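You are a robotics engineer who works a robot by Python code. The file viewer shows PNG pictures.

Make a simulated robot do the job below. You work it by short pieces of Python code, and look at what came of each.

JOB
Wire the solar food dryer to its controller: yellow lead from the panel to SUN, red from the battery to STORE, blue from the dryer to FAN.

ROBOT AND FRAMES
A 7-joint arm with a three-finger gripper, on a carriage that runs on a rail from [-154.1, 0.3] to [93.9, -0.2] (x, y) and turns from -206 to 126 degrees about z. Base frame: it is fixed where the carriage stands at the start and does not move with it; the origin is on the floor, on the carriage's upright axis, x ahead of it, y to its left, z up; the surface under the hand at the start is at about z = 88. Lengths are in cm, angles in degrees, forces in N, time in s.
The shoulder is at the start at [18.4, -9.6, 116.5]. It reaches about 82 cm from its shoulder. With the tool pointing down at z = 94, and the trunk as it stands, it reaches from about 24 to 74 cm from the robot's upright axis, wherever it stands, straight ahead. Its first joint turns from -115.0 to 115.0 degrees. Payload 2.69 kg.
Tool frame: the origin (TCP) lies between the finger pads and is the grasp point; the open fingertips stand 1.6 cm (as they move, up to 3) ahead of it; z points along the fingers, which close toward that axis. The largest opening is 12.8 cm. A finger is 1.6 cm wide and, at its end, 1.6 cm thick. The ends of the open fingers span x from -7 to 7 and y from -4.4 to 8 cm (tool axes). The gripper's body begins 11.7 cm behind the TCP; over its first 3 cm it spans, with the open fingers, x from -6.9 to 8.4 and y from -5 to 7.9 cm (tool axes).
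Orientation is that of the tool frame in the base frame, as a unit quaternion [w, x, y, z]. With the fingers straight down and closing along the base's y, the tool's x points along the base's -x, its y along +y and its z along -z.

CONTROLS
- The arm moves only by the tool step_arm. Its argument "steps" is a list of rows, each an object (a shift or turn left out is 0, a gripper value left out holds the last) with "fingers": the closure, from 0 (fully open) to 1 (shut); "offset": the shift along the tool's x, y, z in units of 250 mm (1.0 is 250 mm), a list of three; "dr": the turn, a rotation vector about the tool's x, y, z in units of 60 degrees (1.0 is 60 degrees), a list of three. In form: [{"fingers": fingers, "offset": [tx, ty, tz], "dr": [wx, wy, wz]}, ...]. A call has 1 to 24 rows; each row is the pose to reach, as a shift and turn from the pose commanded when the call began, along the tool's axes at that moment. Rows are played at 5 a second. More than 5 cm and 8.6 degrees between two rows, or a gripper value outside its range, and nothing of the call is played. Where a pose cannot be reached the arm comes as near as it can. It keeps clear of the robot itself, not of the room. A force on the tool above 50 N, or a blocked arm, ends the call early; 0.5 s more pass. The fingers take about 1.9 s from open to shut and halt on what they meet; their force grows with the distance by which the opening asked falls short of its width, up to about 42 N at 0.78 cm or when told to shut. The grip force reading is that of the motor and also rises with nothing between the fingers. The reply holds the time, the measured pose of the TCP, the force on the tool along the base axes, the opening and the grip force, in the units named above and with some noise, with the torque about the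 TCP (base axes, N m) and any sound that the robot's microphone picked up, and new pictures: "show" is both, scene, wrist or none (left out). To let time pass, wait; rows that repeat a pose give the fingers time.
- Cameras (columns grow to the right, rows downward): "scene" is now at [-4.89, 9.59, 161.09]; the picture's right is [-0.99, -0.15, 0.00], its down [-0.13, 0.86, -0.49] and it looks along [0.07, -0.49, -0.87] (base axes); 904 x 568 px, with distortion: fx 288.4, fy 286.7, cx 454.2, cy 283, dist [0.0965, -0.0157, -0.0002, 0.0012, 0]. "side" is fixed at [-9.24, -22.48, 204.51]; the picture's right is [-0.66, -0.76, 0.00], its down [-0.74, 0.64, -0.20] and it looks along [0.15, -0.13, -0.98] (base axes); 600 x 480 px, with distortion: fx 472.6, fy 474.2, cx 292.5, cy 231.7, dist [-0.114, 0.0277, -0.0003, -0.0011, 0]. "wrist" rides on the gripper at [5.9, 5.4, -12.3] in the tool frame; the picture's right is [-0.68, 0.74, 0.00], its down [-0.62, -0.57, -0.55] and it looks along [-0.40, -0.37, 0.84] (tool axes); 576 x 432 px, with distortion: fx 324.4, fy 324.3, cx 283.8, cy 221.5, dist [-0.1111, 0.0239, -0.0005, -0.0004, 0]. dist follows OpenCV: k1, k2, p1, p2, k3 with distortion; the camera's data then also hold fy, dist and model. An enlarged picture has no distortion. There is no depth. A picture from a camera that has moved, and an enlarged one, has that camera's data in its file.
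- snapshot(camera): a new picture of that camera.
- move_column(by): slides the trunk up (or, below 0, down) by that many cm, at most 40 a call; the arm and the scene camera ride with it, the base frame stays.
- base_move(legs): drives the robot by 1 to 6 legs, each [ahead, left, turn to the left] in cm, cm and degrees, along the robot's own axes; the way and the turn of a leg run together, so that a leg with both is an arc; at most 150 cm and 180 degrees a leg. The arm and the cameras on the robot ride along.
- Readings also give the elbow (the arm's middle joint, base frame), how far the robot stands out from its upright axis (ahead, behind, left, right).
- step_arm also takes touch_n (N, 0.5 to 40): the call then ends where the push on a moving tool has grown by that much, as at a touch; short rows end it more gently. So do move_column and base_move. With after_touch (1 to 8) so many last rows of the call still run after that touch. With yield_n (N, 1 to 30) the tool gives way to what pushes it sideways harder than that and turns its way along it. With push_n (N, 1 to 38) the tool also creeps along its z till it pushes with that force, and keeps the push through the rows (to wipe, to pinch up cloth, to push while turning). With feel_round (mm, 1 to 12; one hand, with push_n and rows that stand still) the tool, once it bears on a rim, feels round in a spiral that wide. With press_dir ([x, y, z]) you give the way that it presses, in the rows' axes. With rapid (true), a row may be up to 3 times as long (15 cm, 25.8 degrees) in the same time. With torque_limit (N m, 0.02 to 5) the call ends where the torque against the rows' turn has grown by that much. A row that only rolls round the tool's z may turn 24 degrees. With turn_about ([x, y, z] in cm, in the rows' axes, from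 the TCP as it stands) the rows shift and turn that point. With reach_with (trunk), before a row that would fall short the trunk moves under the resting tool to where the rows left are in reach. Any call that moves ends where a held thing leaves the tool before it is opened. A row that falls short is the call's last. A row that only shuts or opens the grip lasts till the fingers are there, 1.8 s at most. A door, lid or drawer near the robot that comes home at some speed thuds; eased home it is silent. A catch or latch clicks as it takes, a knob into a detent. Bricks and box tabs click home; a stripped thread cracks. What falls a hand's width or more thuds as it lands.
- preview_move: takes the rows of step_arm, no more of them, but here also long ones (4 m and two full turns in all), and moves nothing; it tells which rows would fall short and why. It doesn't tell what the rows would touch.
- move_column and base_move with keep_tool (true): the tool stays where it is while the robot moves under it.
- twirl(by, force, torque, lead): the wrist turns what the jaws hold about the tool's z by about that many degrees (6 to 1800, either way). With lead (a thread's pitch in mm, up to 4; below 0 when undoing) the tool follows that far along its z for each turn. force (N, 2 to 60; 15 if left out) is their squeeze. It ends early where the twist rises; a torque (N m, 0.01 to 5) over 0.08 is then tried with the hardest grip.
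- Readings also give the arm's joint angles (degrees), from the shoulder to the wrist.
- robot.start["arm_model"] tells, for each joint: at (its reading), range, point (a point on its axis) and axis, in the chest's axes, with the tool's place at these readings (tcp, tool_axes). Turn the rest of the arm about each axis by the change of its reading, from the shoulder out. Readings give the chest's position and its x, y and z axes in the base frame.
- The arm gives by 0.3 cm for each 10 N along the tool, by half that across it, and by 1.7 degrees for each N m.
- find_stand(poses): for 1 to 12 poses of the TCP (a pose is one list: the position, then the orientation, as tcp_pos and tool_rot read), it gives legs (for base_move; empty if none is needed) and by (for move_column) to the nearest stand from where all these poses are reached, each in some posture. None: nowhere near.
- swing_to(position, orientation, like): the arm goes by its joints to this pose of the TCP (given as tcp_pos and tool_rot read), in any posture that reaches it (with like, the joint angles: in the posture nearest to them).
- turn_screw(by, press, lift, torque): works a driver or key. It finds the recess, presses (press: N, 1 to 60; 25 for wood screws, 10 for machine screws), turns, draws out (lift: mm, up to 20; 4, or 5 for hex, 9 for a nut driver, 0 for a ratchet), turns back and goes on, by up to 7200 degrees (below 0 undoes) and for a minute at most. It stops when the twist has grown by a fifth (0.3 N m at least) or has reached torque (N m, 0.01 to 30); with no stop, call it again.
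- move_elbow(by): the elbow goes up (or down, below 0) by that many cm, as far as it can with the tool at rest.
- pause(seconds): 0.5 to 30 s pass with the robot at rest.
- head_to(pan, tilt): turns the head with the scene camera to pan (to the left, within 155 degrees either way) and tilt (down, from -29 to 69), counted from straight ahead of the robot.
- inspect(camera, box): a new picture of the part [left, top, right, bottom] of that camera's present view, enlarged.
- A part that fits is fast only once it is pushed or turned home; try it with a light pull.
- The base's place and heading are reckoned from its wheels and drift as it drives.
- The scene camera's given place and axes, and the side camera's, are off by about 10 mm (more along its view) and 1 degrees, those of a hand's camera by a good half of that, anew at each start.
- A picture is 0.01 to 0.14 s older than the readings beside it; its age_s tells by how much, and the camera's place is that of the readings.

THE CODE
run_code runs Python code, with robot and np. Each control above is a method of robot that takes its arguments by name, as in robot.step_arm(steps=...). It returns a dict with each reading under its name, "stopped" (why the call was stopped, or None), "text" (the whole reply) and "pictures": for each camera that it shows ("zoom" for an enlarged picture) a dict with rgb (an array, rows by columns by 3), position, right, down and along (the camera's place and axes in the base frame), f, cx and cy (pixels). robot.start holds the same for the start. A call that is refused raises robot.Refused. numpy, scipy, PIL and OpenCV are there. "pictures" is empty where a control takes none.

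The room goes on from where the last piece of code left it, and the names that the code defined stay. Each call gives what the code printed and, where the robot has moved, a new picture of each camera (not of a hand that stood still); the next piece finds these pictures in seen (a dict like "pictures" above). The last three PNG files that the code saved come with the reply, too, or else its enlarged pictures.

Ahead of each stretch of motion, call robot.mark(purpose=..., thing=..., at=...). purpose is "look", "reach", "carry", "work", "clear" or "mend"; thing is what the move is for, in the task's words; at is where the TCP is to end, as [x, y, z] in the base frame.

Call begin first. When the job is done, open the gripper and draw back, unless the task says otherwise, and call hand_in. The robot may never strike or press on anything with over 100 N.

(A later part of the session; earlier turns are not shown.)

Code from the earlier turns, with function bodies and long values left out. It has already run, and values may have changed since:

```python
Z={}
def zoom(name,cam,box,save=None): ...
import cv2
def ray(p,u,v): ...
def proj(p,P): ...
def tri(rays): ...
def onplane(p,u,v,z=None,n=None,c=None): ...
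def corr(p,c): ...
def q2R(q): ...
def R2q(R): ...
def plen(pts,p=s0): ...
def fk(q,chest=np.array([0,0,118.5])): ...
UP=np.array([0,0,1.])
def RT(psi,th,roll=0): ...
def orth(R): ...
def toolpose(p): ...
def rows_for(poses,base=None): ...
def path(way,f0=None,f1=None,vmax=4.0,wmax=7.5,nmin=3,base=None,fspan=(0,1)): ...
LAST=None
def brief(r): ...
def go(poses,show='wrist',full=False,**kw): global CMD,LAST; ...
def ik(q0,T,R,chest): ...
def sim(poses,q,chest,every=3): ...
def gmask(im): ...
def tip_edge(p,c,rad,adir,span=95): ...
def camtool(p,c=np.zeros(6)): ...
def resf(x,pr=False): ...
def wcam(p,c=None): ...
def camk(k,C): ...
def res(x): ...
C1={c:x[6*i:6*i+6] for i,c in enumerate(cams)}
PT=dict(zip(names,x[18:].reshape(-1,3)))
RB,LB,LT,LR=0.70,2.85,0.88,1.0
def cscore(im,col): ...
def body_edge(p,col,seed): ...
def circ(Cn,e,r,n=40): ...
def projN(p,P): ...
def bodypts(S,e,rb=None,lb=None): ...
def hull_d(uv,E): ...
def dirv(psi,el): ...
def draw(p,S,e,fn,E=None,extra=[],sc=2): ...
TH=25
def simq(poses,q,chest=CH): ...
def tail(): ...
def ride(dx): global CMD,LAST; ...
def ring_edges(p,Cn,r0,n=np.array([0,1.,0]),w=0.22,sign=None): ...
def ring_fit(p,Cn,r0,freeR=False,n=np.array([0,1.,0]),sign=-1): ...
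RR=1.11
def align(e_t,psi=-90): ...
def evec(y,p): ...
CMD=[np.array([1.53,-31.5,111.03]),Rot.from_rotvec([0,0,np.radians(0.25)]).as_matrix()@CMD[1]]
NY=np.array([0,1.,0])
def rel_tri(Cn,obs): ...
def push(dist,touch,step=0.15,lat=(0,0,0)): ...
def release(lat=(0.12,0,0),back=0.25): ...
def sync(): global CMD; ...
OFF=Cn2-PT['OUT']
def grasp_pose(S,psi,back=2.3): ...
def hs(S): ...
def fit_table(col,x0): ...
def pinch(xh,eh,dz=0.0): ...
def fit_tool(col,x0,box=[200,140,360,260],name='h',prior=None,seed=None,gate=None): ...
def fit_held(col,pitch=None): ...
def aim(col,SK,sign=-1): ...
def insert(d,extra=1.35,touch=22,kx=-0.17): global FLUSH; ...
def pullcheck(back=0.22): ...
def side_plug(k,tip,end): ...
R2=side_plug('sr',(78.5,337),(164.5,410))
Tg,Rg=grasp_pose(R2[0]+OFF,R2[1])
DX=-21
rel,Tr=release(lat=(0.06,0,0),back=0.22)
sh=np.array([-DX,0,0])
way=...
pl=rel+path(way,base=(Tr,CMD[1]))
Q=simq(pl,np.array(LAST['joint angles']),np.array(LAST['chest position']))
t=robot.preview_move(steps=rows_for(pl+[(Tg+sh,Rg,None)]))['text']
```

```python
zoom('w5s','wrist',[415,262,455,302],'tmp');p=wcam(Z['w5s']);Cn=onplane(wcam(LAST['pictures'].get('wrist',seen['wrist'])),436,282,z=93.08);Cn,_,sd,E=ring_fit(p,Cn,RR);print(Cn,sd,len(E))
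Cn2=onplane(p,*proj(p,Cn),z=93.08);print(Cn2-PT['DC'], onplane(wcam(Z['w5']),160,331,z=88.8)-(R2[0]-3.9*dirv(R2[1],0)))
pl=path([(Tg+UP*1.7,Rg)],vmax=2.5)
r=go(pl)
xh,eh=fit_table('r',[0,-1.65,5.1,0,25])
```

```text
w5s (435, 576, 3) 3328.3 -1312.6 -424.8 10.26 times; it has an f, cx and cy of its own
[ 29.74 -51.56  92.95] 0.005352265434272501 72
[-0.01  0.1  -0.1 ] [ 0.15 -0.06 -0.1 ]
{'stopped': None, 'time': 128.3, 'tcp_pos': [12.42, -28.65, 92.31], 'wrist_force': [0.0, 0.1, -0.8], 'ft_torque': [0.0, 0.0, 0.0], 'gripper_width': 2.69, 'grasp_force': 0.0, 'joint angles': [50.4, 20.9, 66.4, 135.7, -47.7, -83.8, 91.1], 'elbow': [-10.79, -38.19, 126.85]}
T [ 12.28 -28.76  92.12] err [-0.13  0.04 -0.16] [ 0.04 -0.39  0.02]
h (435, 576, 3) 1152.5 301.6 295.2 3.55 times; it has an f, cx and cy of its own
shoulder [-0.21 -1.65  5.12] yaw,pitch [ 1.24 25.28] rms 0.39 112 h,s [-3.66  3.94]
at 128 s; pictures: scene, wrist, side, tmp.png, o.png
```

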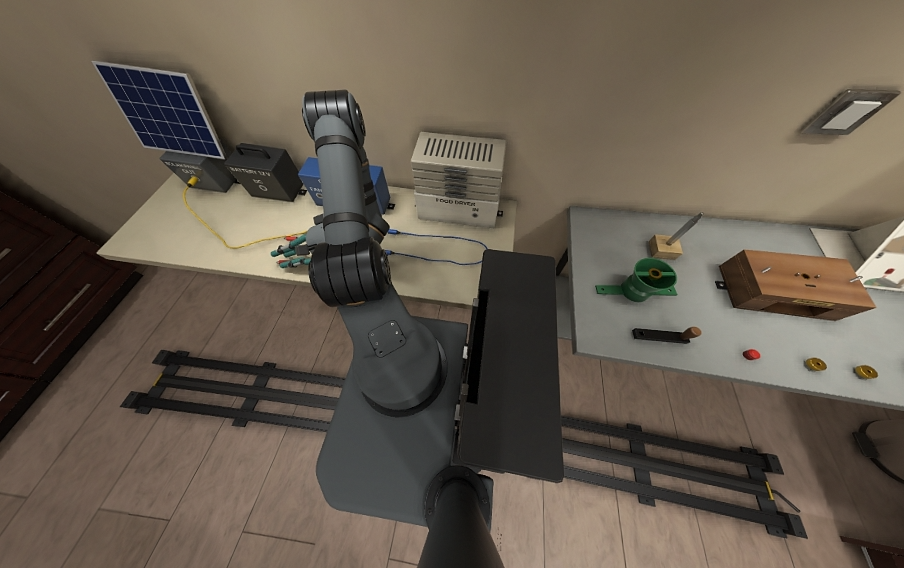

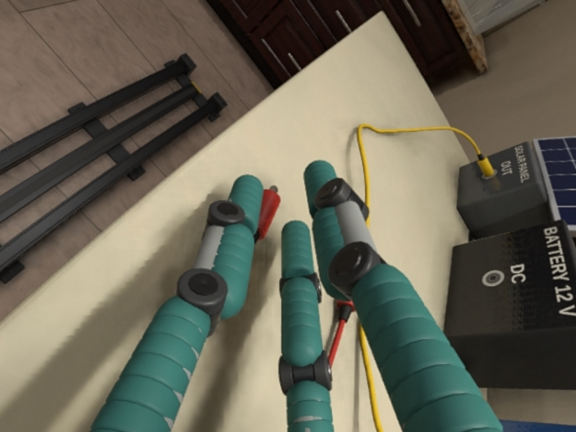

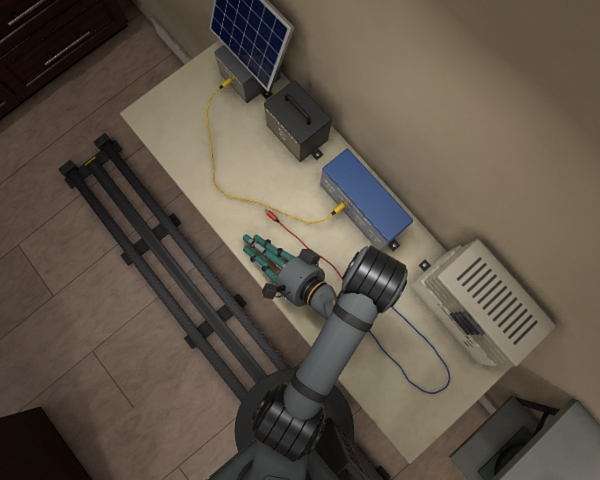

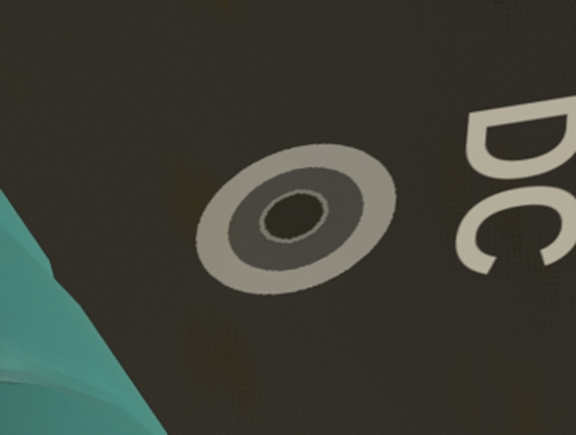

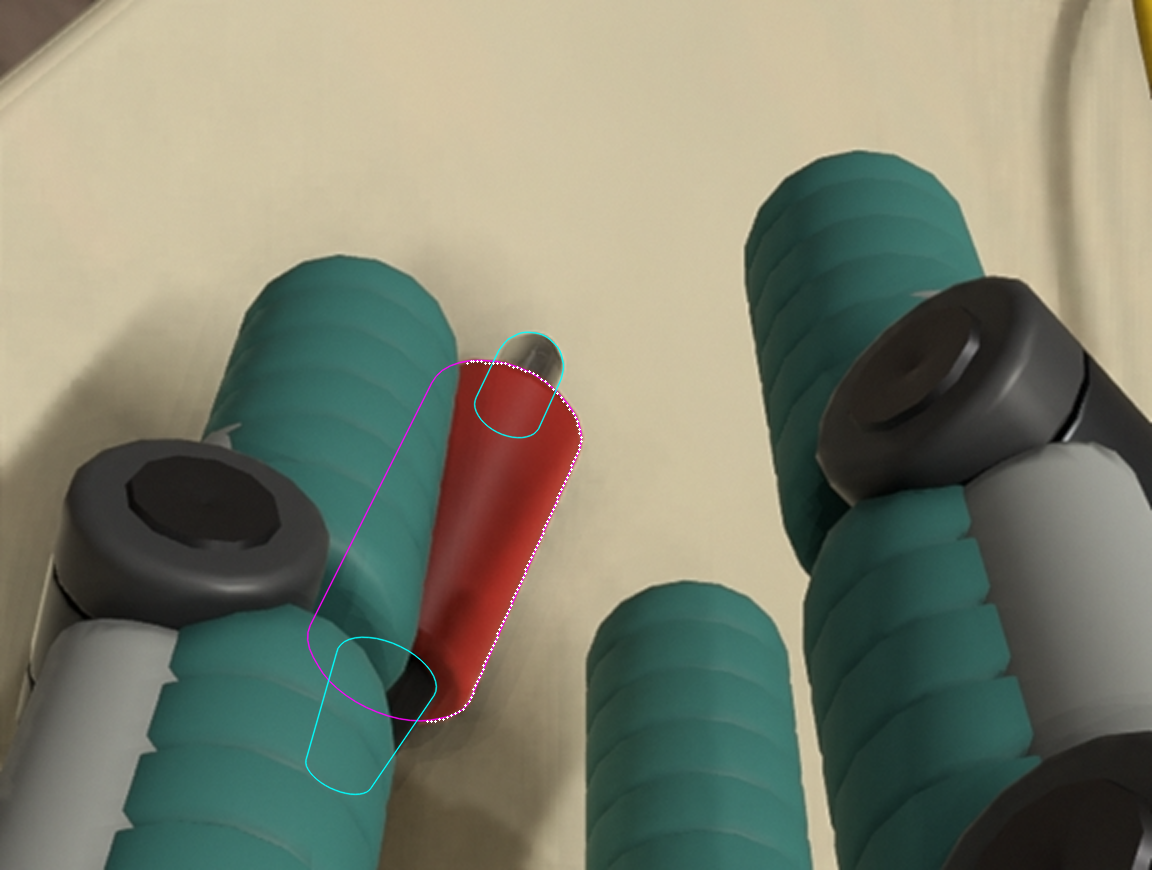

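```python
def straight(xh,eh,yaw=0):
    e0=evec(yaw,25);c=xh[:3]-1.45*eh;return np.r_[c+1.45*e0,yaw,25],e0
r=pinch(*straight(xh,eh),dz=0.02)
xh,eh=fit_held('r',25)
```

```text
psi 9.52044955423999 Tg [ 12.31 -29.06  90.6 ] shift [-0.1  -0.26 -1.68]
time: 135.1
tcp_pos: [12.3, -28.82, 90.64]
tool_rot: [0.347, 0.543, 0.644, 0.412]
wrist_force: [0.1, 0.9, 3.4]
mean force: [0.06, 0.34, 3.2]
ft_torque: [0.01, -0.07, 0.02]
gripper_width: 1.65
grasp_force: 26.4
joint angles: [50.6, 20.9, 69.4, 133.3, -47.7, -83.6, 90.2]
elbow: [-10.95, -38.52, 125.24]
joints allow a turn about the tool's z of: [80.0, -260.0]
trunk travel left (down, up): [-80.2, 18.8]
robot x, y, heading: [-35.7, -0.2, 0.2]
stands out: [150.9, 139.2, 21.9, 46.0]
chest position: [-35.91, 0.1, 118.43]
chest axes: [[1.0, 0.0047, 0.0003], [-0.0047, 1.0, -0.0002], [-0.0003, 0.0002, 1.0]]
head pan, tilt: [-81.4, 60.4]
T [ 12.21 -28.91  90.74] err [-0.1   0.14  0.14] [-0.11 -0.15  0.2 ]
h (435, 576, 3) 1152.5 301.6 295.2 3.55 times; it has an f, cx and cy of its own
shoulder [-0.04 -0.12  4.55] yaw,pitch [-0.88 24.81] rms 0.58 88 h,s [-2.04  4.07]
at 135 s; pictures: scene, wrist, side, o.png
```

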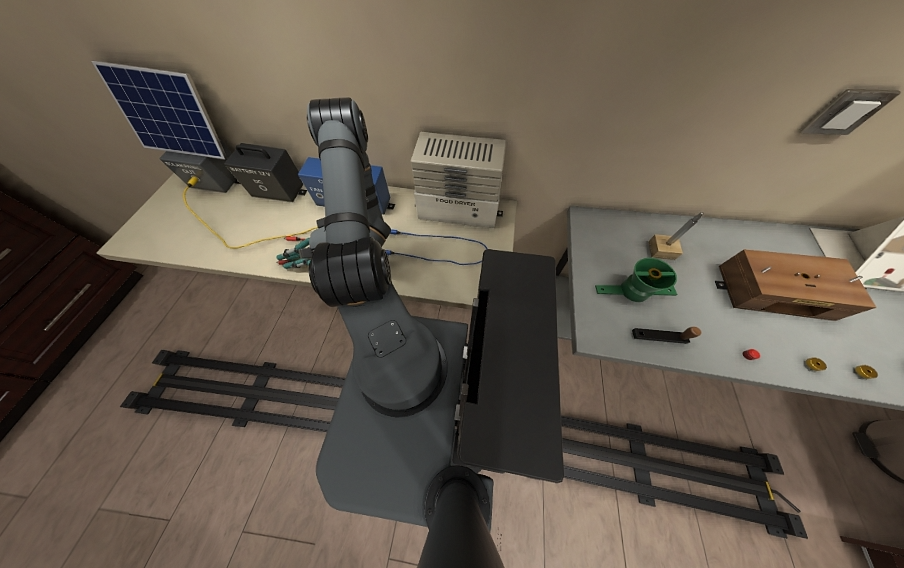

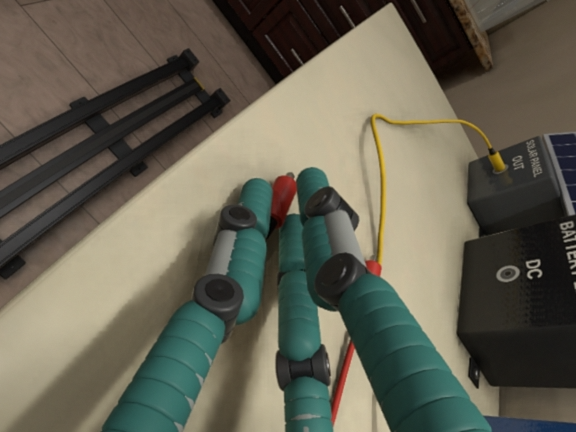

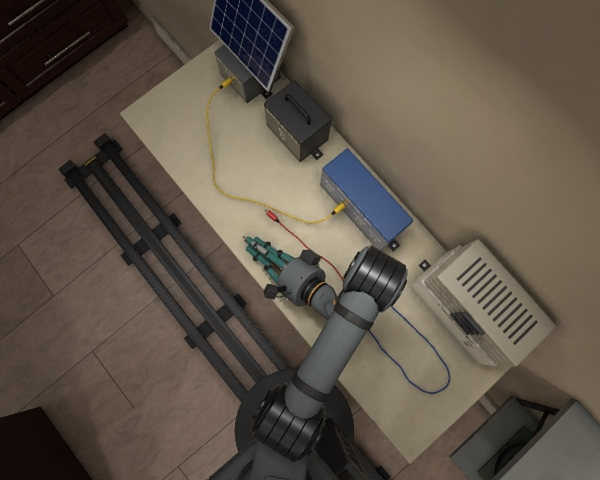

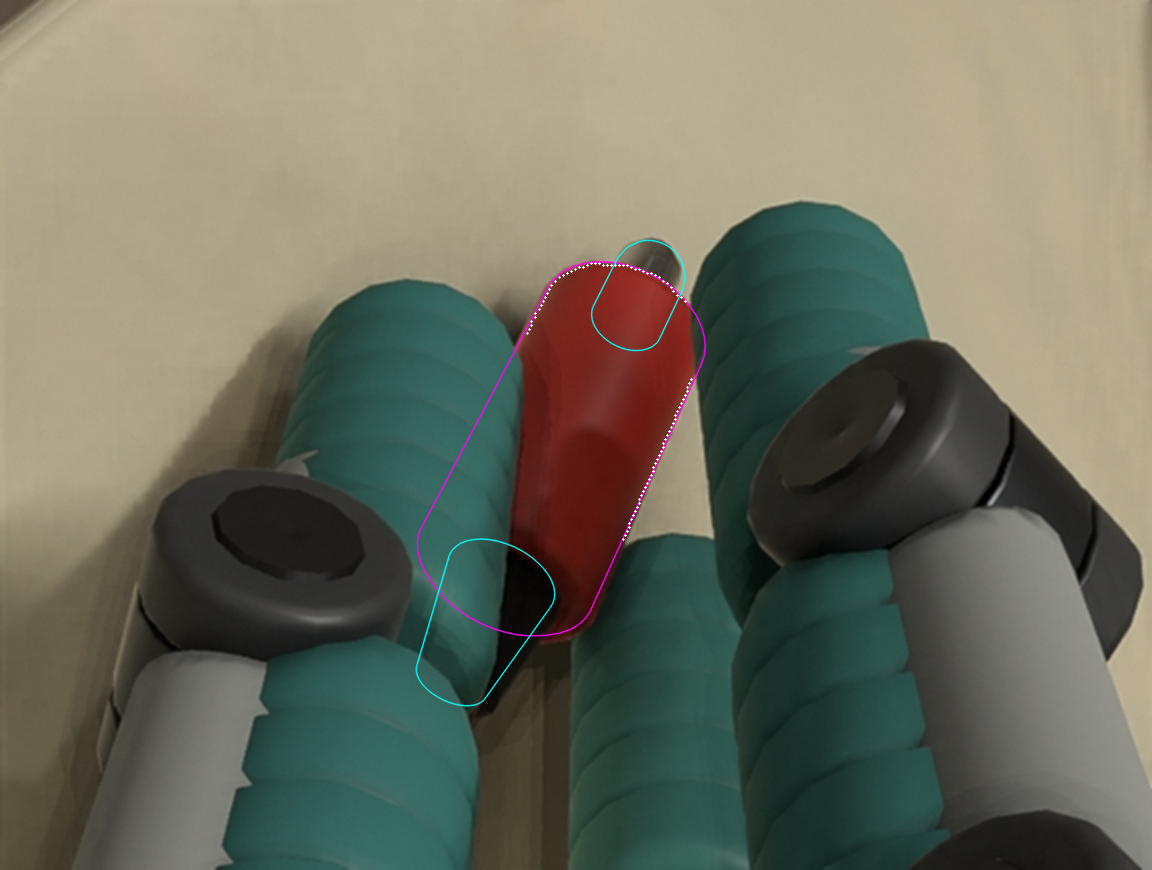

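```python
SK=np.array([29.72,-51.5,93.05]);Ri=align(eh);Tin=SK-Ri@xh[:3];print(Tin)
way=[(CMD[0]+np.array([1,0,3.5]),CMD[1]),(np.array([21,-30,98.5]),RT(-8,TH)),(np.array([28.5,-35,99]),RT(-50,TH)),(np.array([29.7,-41,96.5]),RT(-84,TH)),(Tin+NY*2.9,Ri)]
pl=path(way,vmax=3.2,wmax=6.5);print(len(pl))
Q=simq(pl,np.array(LAST['joint angles']),np.array(LAST['chest position']));print(Q.round()[::3])
t=robot.preview_move(steps=rows_for(pl+[(Tin-NY*1.6,Ri,None)]))['text'];print(t)
if t.startswith('every'):
    robot.mark(purpose='carry',thing='red lead to the battery DC',at=[float(a) for a in Tin])
    r=go(pl)
    xh,eh,Cn,tipw=aim('r',SK)
    zoom('s4','side',[245,105,325,170])
```

```text
[ 29.7  -47.42  95.07]
20
[[ 50.  21.  67. 135. -48. -83.  91.   0.]
 [ 39.  24.  54. 143. -31. -88. 100.   0.]
 [ 21.  28.  50. 142.  -2. -90. 110.   0.]
 [  9.  28.  50. 134.  23. -81. 113.   0.]
 [  2.  25.  52. 119.  48. -67. 104.   0.]
 [ -0.  22.  60.  97.  80. -61.  84.   0.]
 [  5.  16.  74.  66. 107. -66.  63.   0.]]
every row is in reach
{'stopped': None, 'time': 142.2, 'tcp_pos': [29.8, -44.32, 95.06], 'wrist_force': [1.1, 0.1, -0.9], 'ft_torque': [0.03, -0.01, -0.01], 'gripper_width': 1.65, 'grasp_force': 25.0, 'joint angles': [5.0, 17.5, 76.5, 61.1, 109.5, -66.1, 60.0], 'elbow': [12.19, -11.99, 121.66]}
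T [ 29.68 -44.41  95.08] err [-0.02  0.11  0.01] [0.38 0.11 0.03]
h (435, 576, 3) 1152.5 301.6 295.2 3.55 times; it has an f, cx and cy of its own
shoulder [ 0.01 -0.04  4.42] yaw,pitch [ 0.32 25.44] rms 0.12 7 h,s [-1.91  3.99]
w4s (435, 576, 3) 1732.6 172.6 549.9 5.34 times; it has an f, cx and cy of its own
socket [ 29.82 -51.39  93.03] sd 0.0049 66 axis [  1.2 -57.3   0.2] socket-tip [ 0.04 -2.13 -0.13]
s4 (479, 600, 3) 3437.7 354.6 926.5 7.27 times; it has an f, cx and cy of its own
at 146 s; pictures: scene, wrist, side, o.png, tmp.png, s4.png
```

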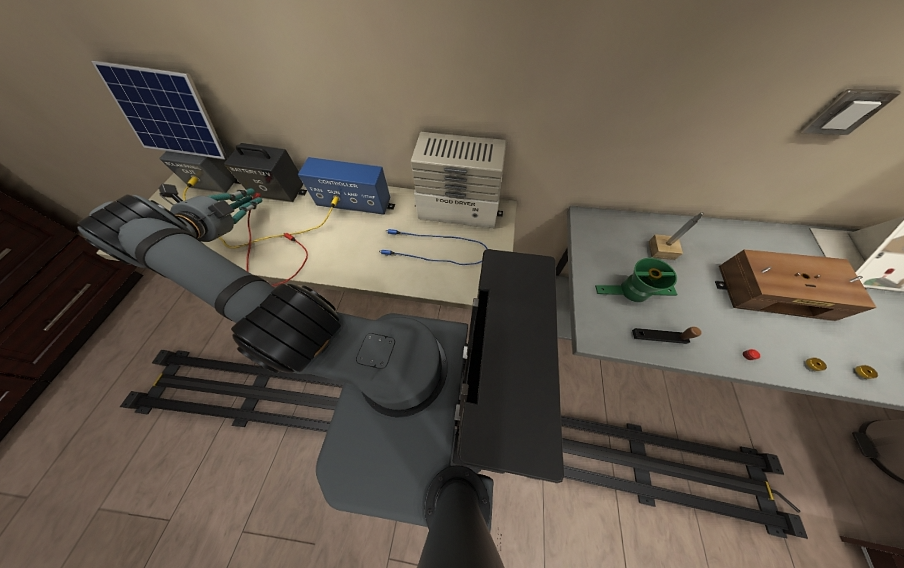

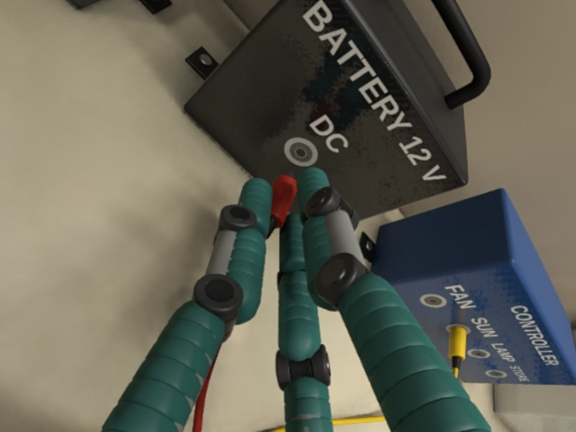

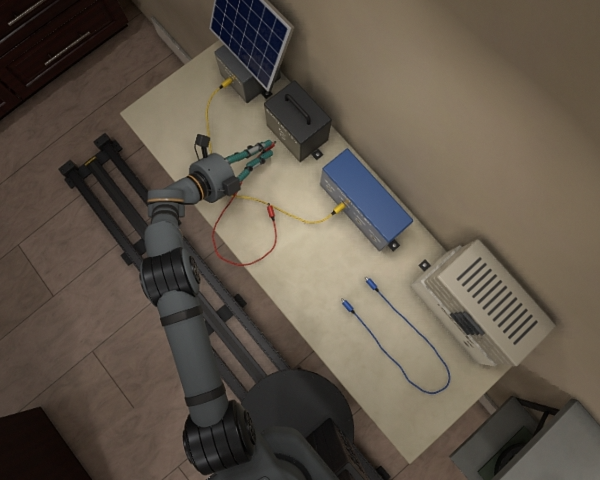

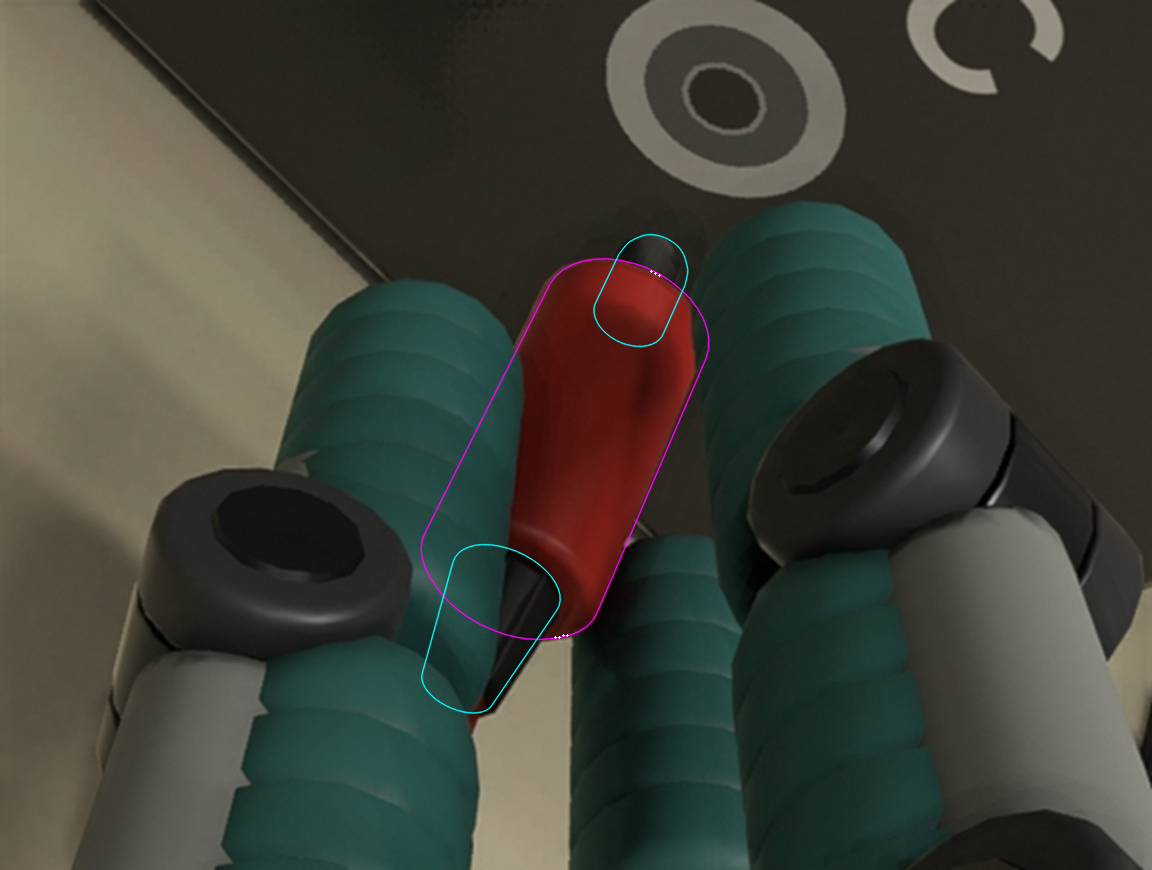

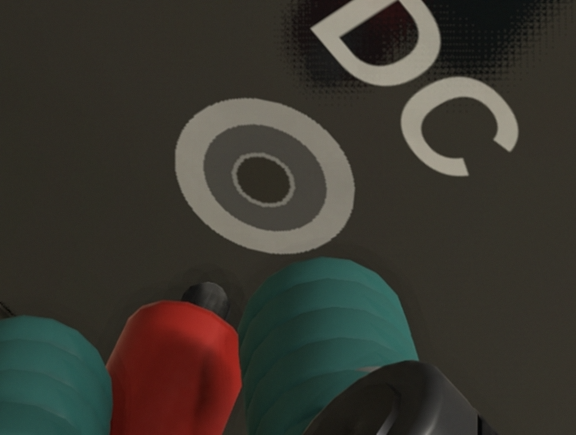

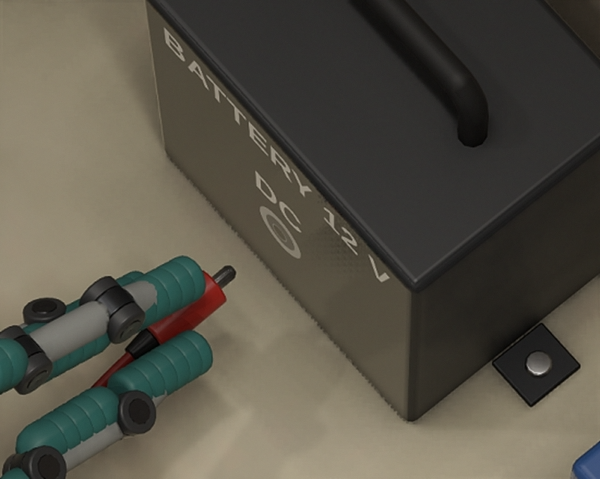

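```python
def body_edge(p,col,seed):
    sc=cscore(p['rgb'],col);m=(sc>0).astype(np.uint8)
    k=max(3,int(p['f']/150)|1);m2=cv2.morphologyEx(m,cv2.MORPH_OPEN,np.ones((k,k),np.uint8))
    n,lab=cv2.connectedComponents(m2);ys,xs=np.nonzero(m2);i=np.argmin((xs-seed[0])**2+(ys-seed[1])**2)
    m3=(lab==lab[ys[i],xs[i]]).astype(np.uint8);m3=cv2.dilate(m3,np.ones((3,3),np.uint8))&m
    c=max(cv2.findContours(m3,cv2.RETR_EXTERNAL,cv2.CHAIN_APPROX_NONE)[0],key=len)[:,0].astype(float)
    a=p['rgb'].astype(float);gm=((a[...,1]-a[...,0])/(a.sum(2)+20)>0.05)&(a[...,1]>a[...,2]*0.95)
    dark=(a.sum(2)<110)&(m==0);dark[:int(seed[1]+60)]=False
    bad=cv2.dilate((gm|dark).astype(np.uint8),np.ones((7,7),np.uint8))
    return c[bad[c[:,1].astype(int),c[:,0].astype(int)]==0][::2]
xh,eh,Cn,tipw=aim('r',SK)
ws_=wcam(Z['w4s']);print(proj(ws_,Cn),proj(ws_,tipw+0.3*NY))
print(rel_tri(Cn,[(corr(Z['s4'],C1['side']),(280,232),(228.5,273)),(ws_,(263,179.5),(206,305))]))
```

```text
h (435, 576, 3) 1152.5 301.6 295.2 3.55 times; it has an f, cx and cy of its own
shoulder [ 0.03 -0.04  4.42] yaw,pitch [ 0.78 25.31] rms 0.39 88 h,s [-1.9   3.99]
w4s (435, 576, 3) 1732.6 172.6 549.9 5.34 times; it has an f, cx and cy of its own
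socket [ 29.82 -51.39  93.03] sd 0.0049 66 axis [  1.7 -57.3   0.1] socket-tip [ 0.02 -2.14 -0.13]
[263.11 178.56] [205.86 307.56]
(array([ 0.03, -2.34, -0.07]), [np.float64(0.007046694734092198), np.float64(0.007046694734082565)])
at 149 s; pictures: o.png, tmp.png
```

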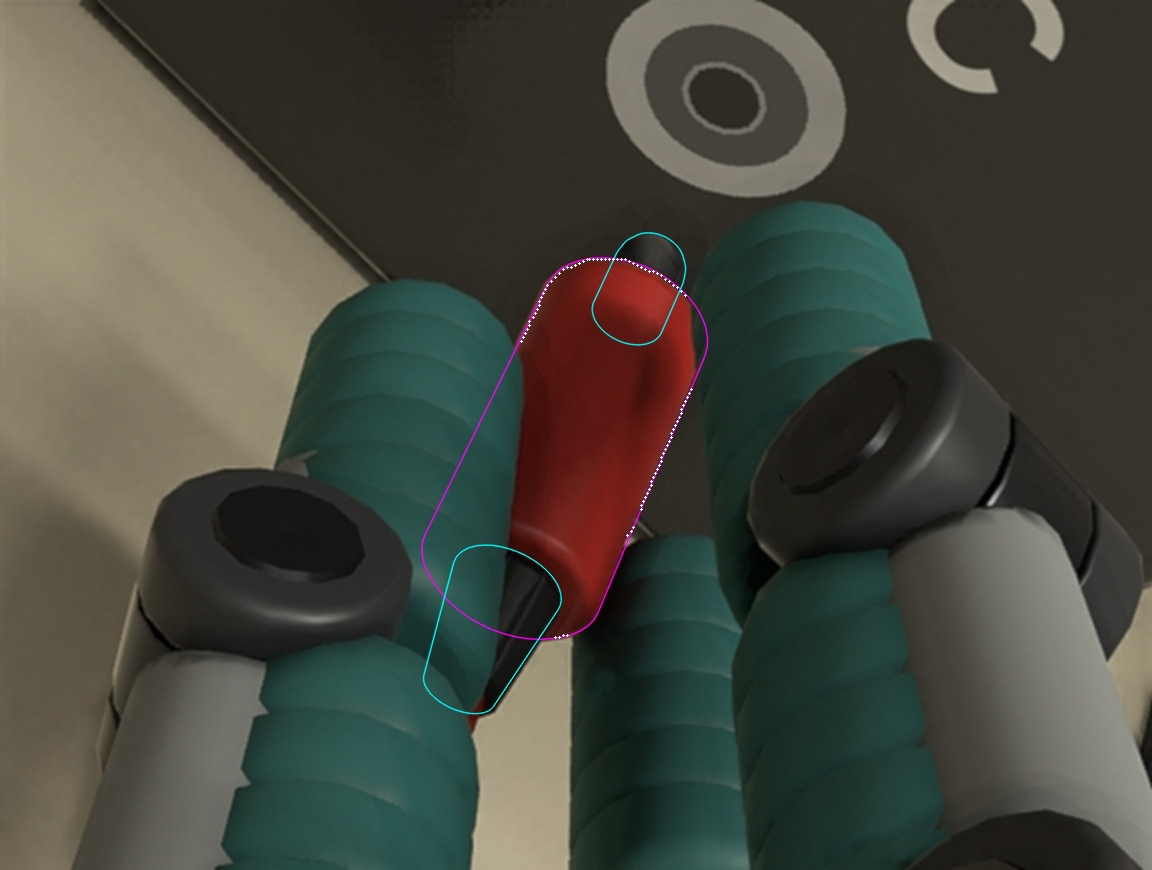

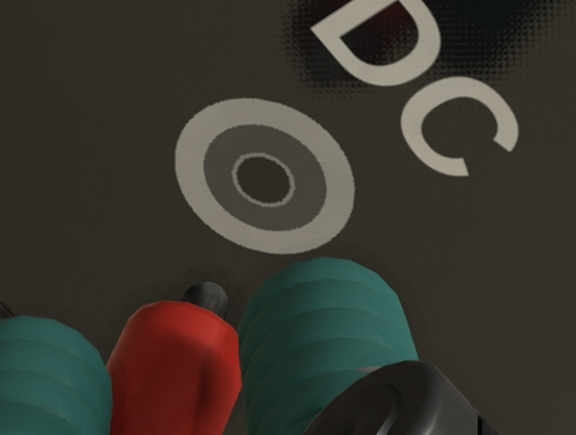

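```python
robot.mark(purpose='work',thing='red plug into the battery DC',at=[float(a) for a in Tin])
r=insert(np.array([0.02,-2.08,-0.08]))
if 'snap' in r['text']:
    robot.mark(purpose='work',thing='red plug in DC, light pull',at=[float(a) for a in FLUSH])
    r=pullcheck()
zoom('w4s','wrist',[240,140,340,240]);zoom('sr','side',[210,175,330,275]);zoom('d','scene',[235,195,355,290])
```

```text
from [ 29.7  -44.52  95.07] flush at [ 29.72 -47.48  94.99]
time: 153.1
tcp_pos: [29.79, -47.41, 95.07]
tool_rot: [0.534, 0.846, 0.007, 0.006]
wrist_force: [-1.7, 17.0, 1.1]
ft_torque: [0.29, 0.04, -0.05]
gripper_width: 1.64
grasp_force: 25.2
joint angles: [9.0, 16.0, 79.0, 54.7, 110.2, -63.7, 54.1]
elbow: [11.83, -14.85, 120.53]
joints allow a turn about the tool's z of: [150.0, -230.0]
trunk travel left (down, up): [-80.2, 18.8]
robot x, y, heading: [-35.7, -0.19, 0.2]
stands out: [150.9, 139.2, 21.9, 51.4]
chest position: [-35.95, 0.34, 118.46]
chest axes: [[1.0, 0.0049, 0.0004], [-0.0049, 1.0, -0.0022], [-0.0004, 0.0022, 1.0]]
head pan, tilt: [-81.4, 60.4]
heard: snap
T [ 29.8  -47.35  94.96] err [ 0.34  1.4  -0.03] [ 0.69 -0.02  0.16]
time: 154.5
tcp_pos: [29.79, -47.38, 95.03]
tool_rot: [0.54, 0.842, 0.006, 0.005]
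wrist_force: [1.8, -3.2, -0.2]
mean force: [1.44, -3.01, 0.11]
ft_torque: [-0.06, -0.04, 0.07]
gripper_width: 1.69
grasp_force: 25.7
joint angles: [8.3, 16.4, 79.2, 55.0, 109.6, -64.8, 55.8]
elbow: [11.82, -13.99, 120.59]
joints allow a turn about the tool's z of: [150.0, -230.0]
trunk travel left (down, up): [-80.2, 18.8]
robot x, y, heading: [-35.7, -0.2, 0.2]
stands out: [150.9, 139.2, 21.9, 51.4]
chest position: [-35.95, 0.14, 118.61]
chest axes: [[1.0, 0.0044, -0.0002], [-0.0044, 1.0, 0.0005], [0.0002, -0.0005, 1.0]]
head pan, tilt: [-81.4, 60.4]
T [ 29.71 -47.29  94.95] err [-0.05 -0.03 -0.04] [-0.15 -0.08 -0.03]
w4s (435, 576, 3) 1398.8 260.9 354.9 4.31 times; it has an f, cx and cy of its own
sr (479, 600, 3) 2261.9 408.1 271.3 4.79 times; it has an f, cx and cy of its own
d (571, 904, 3) 1753.7 1386.4 528.2 6.08 times; it has an f, cx and cy of its own
at 156 s; pictures: scene, wrist, side, w4s.png, sr.png, d.png
```

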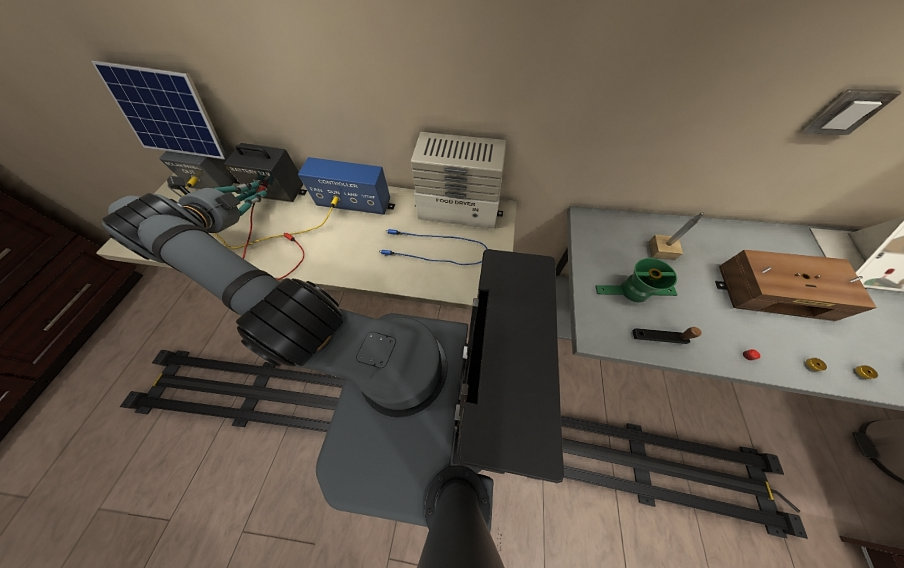

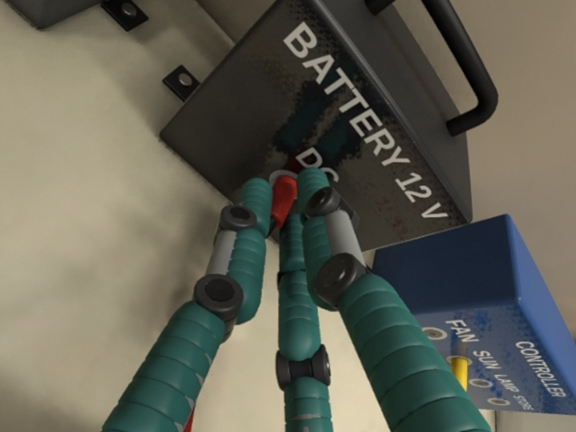

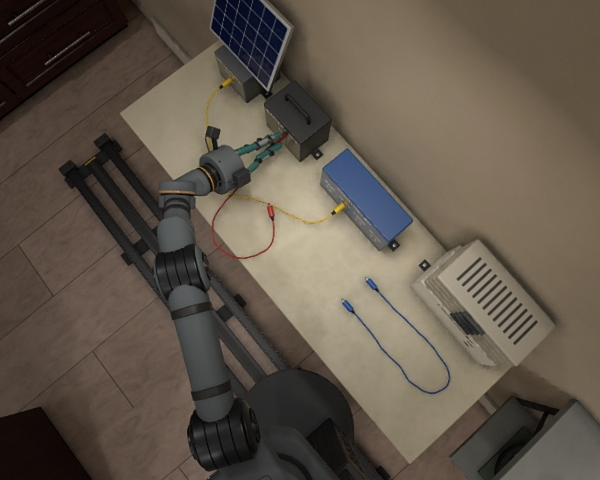

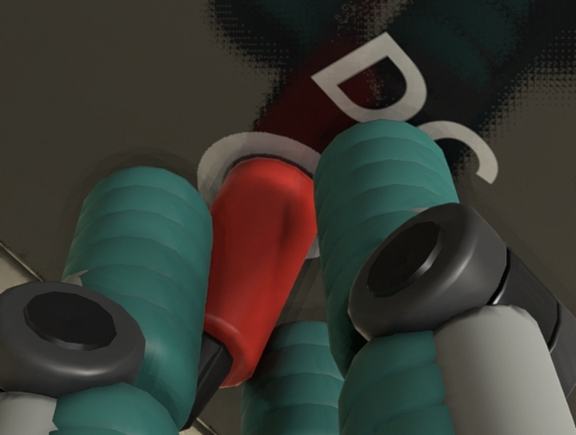

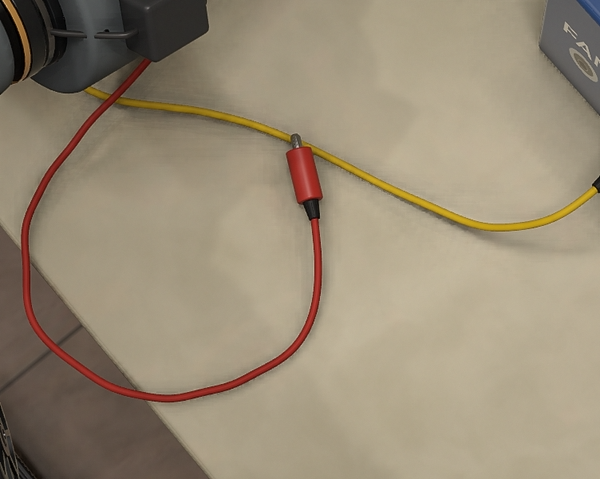

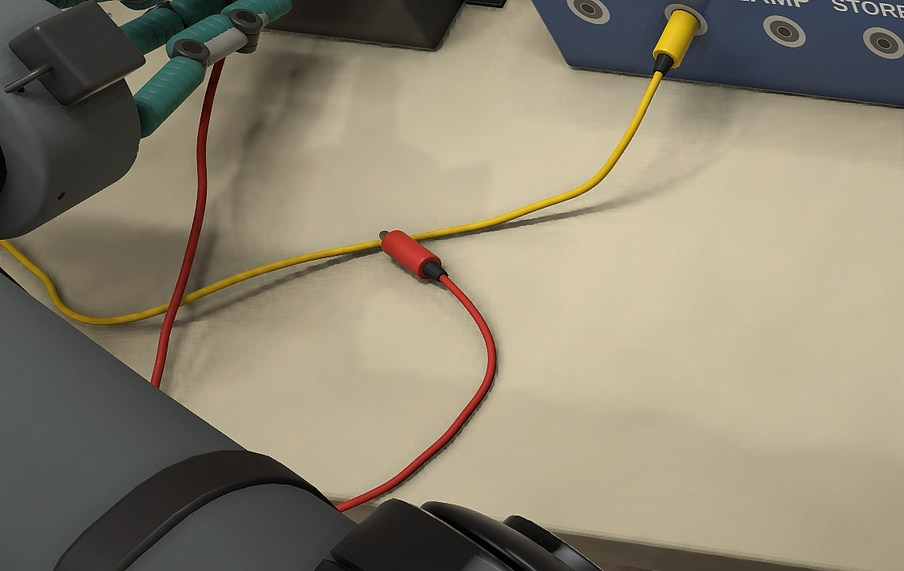

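```python
R1=side_plug('sr',(295.5,134),(314.5,219))
pc=corr(Z['d'],C1['scene']);o,d=ray(pc,784.5,31.5);Cn=PT['LAMP'];shc=(Cn-o)-((Cn-o)@d)*d;print(shc)
for su,cu in [((295.5,134),(380.5,232.5)),((314.5,219),(445,277))]:
    o,d=ray(pc,*cu);print(tri([(o+shc,d),ray(corr(Z['sr'],C1['side']),*su)]))
OFF=np.array([0.25,0,-0.12])
Tg,Rg=grasp_pose(R1[0]+OFF,R1[1]);print(Tg)
rel,Tr=release(lat=(0.05,0,0),back=0.22)
e=dirv(R1[1],0)
way=[(Tr+np.array([0,2.5,2.5]),CMD[1]),(Tr+np.array([-2,6,5]),RT(-78,TH)),(Tg+UP*6-e*0.5+[1.5,0,0],RT(R1[1]-6,TH)),(Tg+UP*1.7,Rg)]
pl=rel+path(way,base=(Tr,CMD[1]),vmax=3.5,wmax=7);print(len(pl))
Q=simq(pl,np.array(LAST['joint angles']),np.array(LAST['chest position']));print(Q.round()[::2])
t=robot.preview_move(steps=rows_for(pl+[(Tg,Rg,None),(np.array([6,-38,102]),RT(-55,TH),None),(np.array([-4.3,-44,95]),RT(-90,TH),None),(np.array([-4.3,-49,95]),RT(-90,TH),None)]))['text'];print(t)
```

```text
[ 19.34 -38.36  88.9 ] [ 15.13 -36.19  88.9 ] -27.372085037097758 4.7324295271908445
[-0.03 -0.08  0.06]
(array([ 19.29, -38.31,  89.16]), [np.float64(0.02419805486490951), np.float64(0.02419805486488914)])
(array([ 15.09, -36.24,  88.88]), [np.float64(0.06782059554606969), np.float64(0.06782059554606683)])
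[ 15.3  -36.14  90.58]
15
[[   8.   16.   80.   54.  110.  -65.   55.    0.]
 [   7.   17.   78.   57.  110.  -65.   56.    0.]
 [   1.   22.   64.   81.   96.  -61.   68.    0.]
 [  -1.   28.   53.  109.   67.  -62.   92.    0.]
 [   1.   34.   50.  130.   43.  -76.  111.    0.]
 [   7.   42.   52.  142.   25.  -95.  118.    0.]
 [  19.   43.   59.  145.    6. -105.  111.    0.]
 [  24.   42.   67.  140.   -0. -106.  107.    0.]]
every row is in reach
at 158 s; pictures: scene, wrist, side
```

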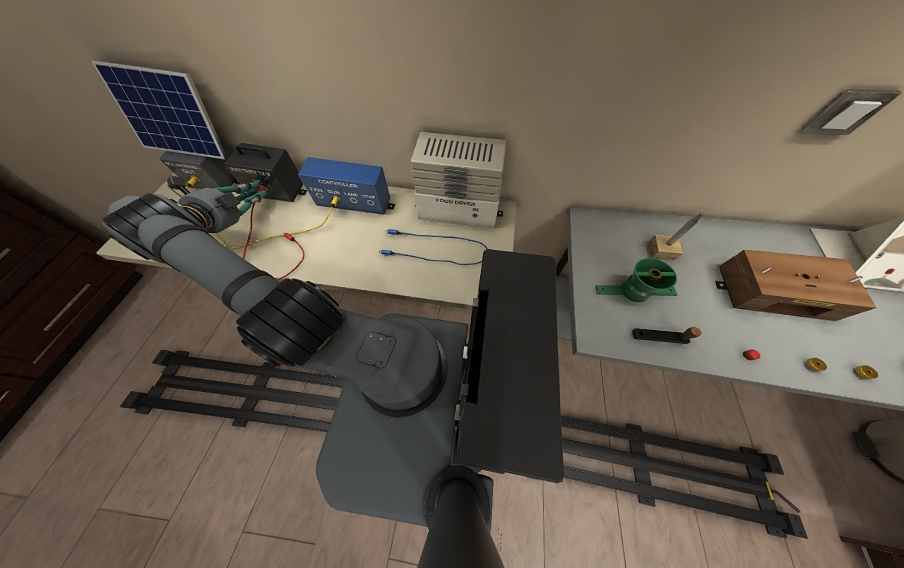

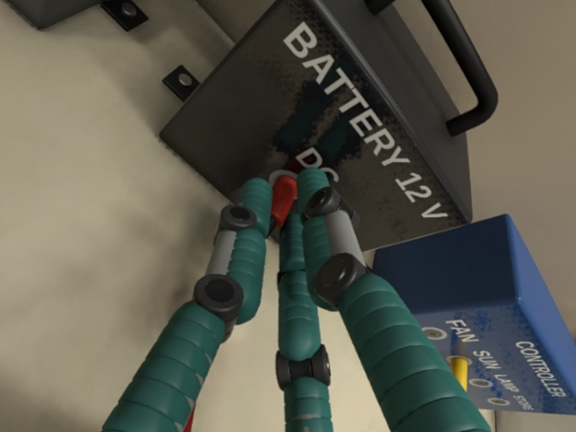

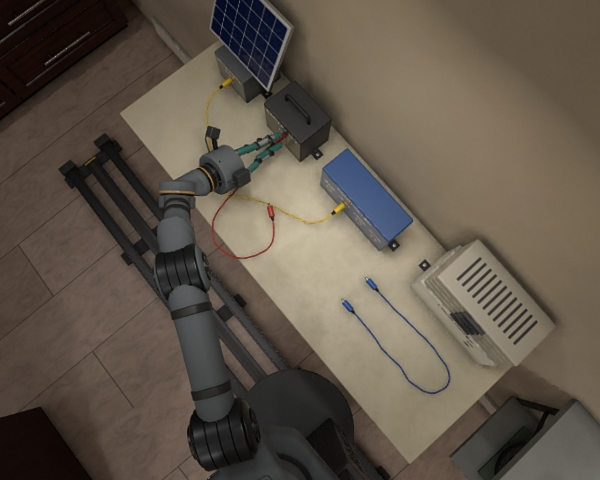

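```python
robot.mark(purpose='clear',thing='red plug in the battery DC',at=[float(a) for a in pl[4][0]])
robot.mark(purpose='reach',thing='red lead, free plug',at=[float(a) for a in Tg])
r=go(pl)
def fit_table(col,x0,pitch=25,dh=0):
    Tz=CMD[0][2];h=-2.0-(Tz-90.62)+dh
    return fit_tool(col,x0,prior=lambda x,e:[(x[4]-pitch)/0.3,(hs(x)[0]-h)/0.01])
xh,eh=fit_table('r',[0,-1.55,5.1,0,28],28,0.17)
zoom('w5','wrist',[230,140,380,290])
```

```text
{'stopped': None, 'time': 162.0, 'tcp_pos': [15.35, -36.1, 92.29], 'wrist_force': [-0.6, -0.6, 0.1], 'ft_torque': [0.0, 0.01, -0.06], 'gripper_width': 2.68, 'grasp_force': 0.0, 'joint angles': [15.1, 54.8, 64.5, 138.0, -7.3, -99.4, 105.6], 'elbow': [-5.26, -29.85, 126.88]}
T [ 15.39 -36.21  92.28] err [ 0.1  -0.06  0.  ] [-0.28 -0.17 -0.17]
h (435, 576, 3) 1152.5 301.6 295.2 3.55 times; it has an f, cx and cy of its own
shoulder [-0.03 -1.54  4.97] yaw,pitch [ 2.15 27.8 ] rms 0.57 111 h,s [-3.49  3.85]
w5 (435, 576, 3) 926.0 225.7 236.5 2.85 times; it has an f, cx and cy of its own
at 162 s; pictures: scene, wrist, side, o.png, w5.png
```

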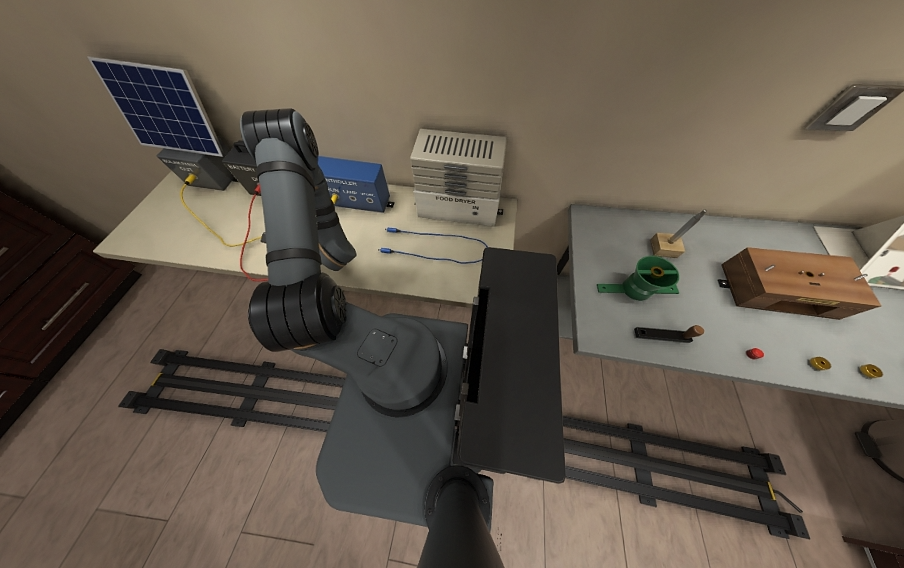

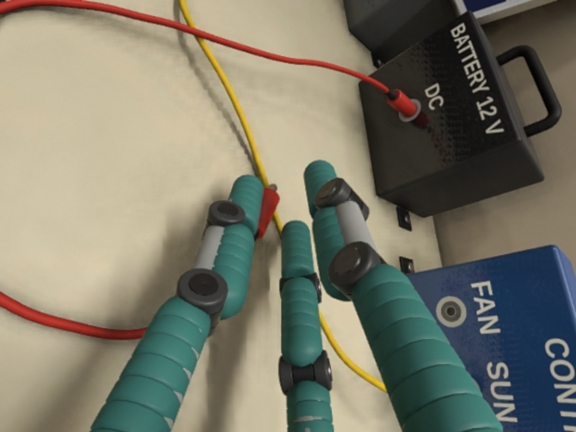

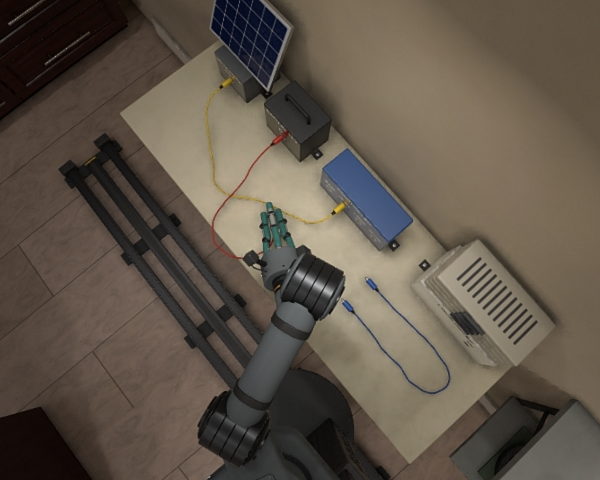

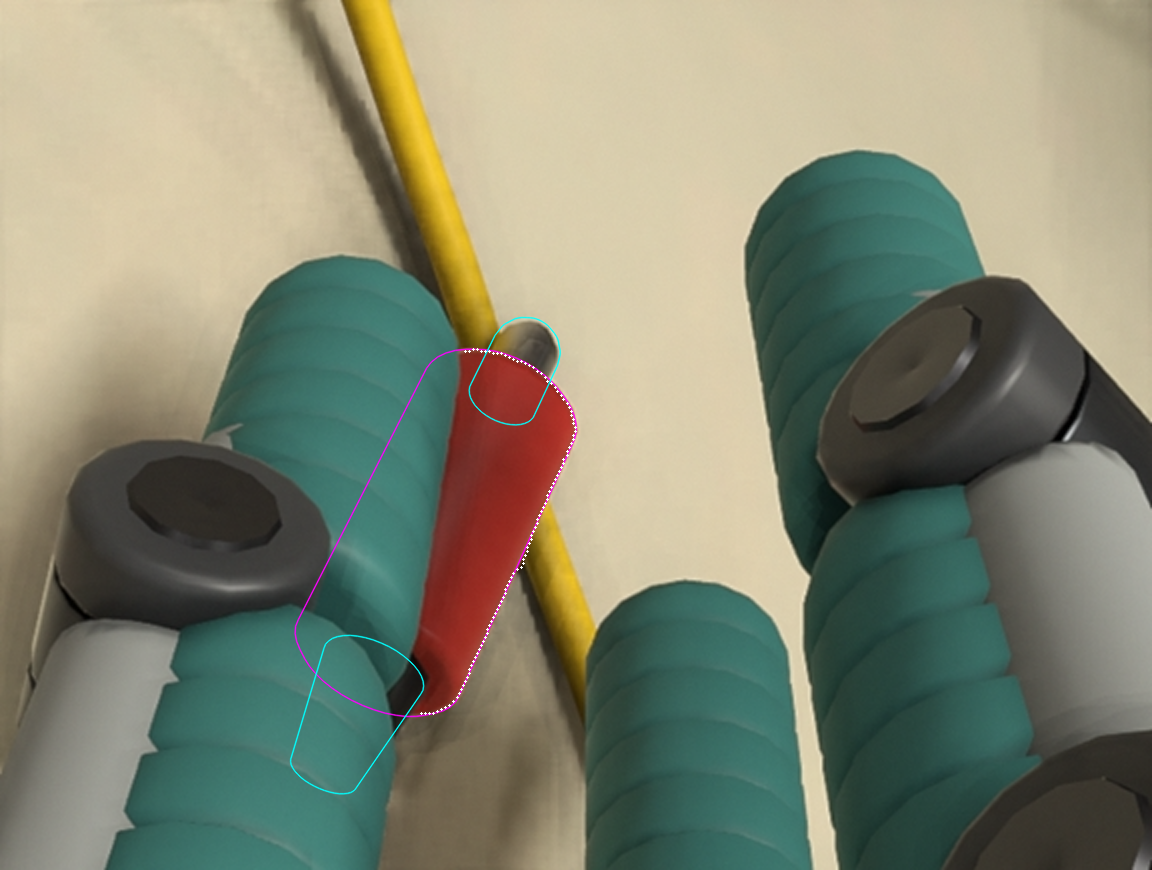

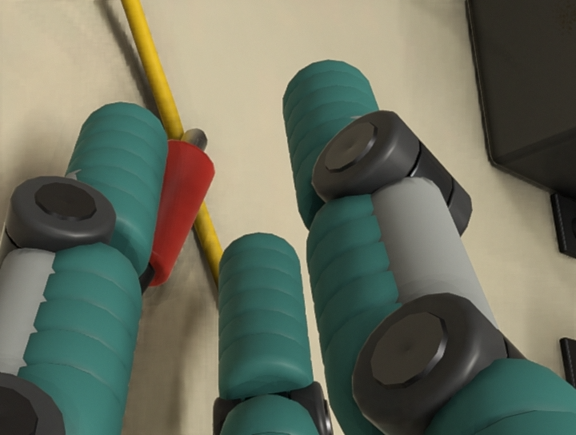

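```python
p=wcam(Z['h']);T,R=toolpose(Z['h']);e=dirv(R1[1],0);lft=np.cross(UP,e)
ya,yb=onplane(p,272,272,z=88.35),onplane(p,297,335,z=88.4)
ft=T+R@np.array([-1.86,-1.07,2.2])-0.25*e;u=(yb-ya)/np.linalg.norm(yb-ya);dv=ya-ft;dv[2]=0;dv-=u*(dv@u);print('cable from fingertip centre: ahead,left',dv@e,dv@lft,np.linalg.norm(dv))
if np.linalg.norm(dv)>0.55 and dv@e>0:
    x2,e2=straight(xh,eh,0.5)
    r=pinch(x2,e2,dz=0.05)
    xh,eh=fit_held('r')
```

```text
cable from fingertip centre: ahead,left 1.0054369248950832 -0.7794867885226987 1.274410395980112
psi -26.872085037097758 Tg [ 15.05 -36.14  90.63] shift [-0.25  0.   -1.65]
time: 168.7
tcp_pos: [15.14, -36.16, 90.73]
tool_rot: [0.46, 0.719, 0.441, 0.279]
wrist_force: [0.2, 0.5, 0.6]
mean force: [0.05, 0.17, 0.45]
ft_torque: [0.03, 0.0, 0.02]
gripper_width: 1.68
grasp_force: 26.3
joint angles: [15.6, 55.0, 67.8, 135.9, -7.8, -99.9, 104.4]
elbow: [-5.41, -30.4, 125.15]
joints allow a turn about the tool's z of: [60.0, -280.0]
trunk travel left (down, up): [-79.3, 19.7]
robot x, y, heading: [-35.7, -0.2, 0.2]
stands out: [150.9, 139.2, 21.9, 39.8]
chest position: [-35.94, 0.12, 117.56]
chest axes: [[1.0, 0.0047, 0.0], [-0.0047, 1.0, -0.0001], [0.0, 0.0001, 1.0]]
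head pan, tilt: [-81.4, 60.4]
T [ 15.09 -36.15  90.71] err [ 0.05 -0.01  0.08] [-0.32  0.15 -0.28]
h (435, 576, 3) 1152.5 301.6 295.2 3.55 times; it has an f, cx and cy of its own
shoulder [-0.13 -0.12  4.74] yaw,pitch [-3.03 20.93] rms 0.53 89 h,s [-2.11  4.25]
at 169 s; pictures: scene, wrist, side, o.png
```

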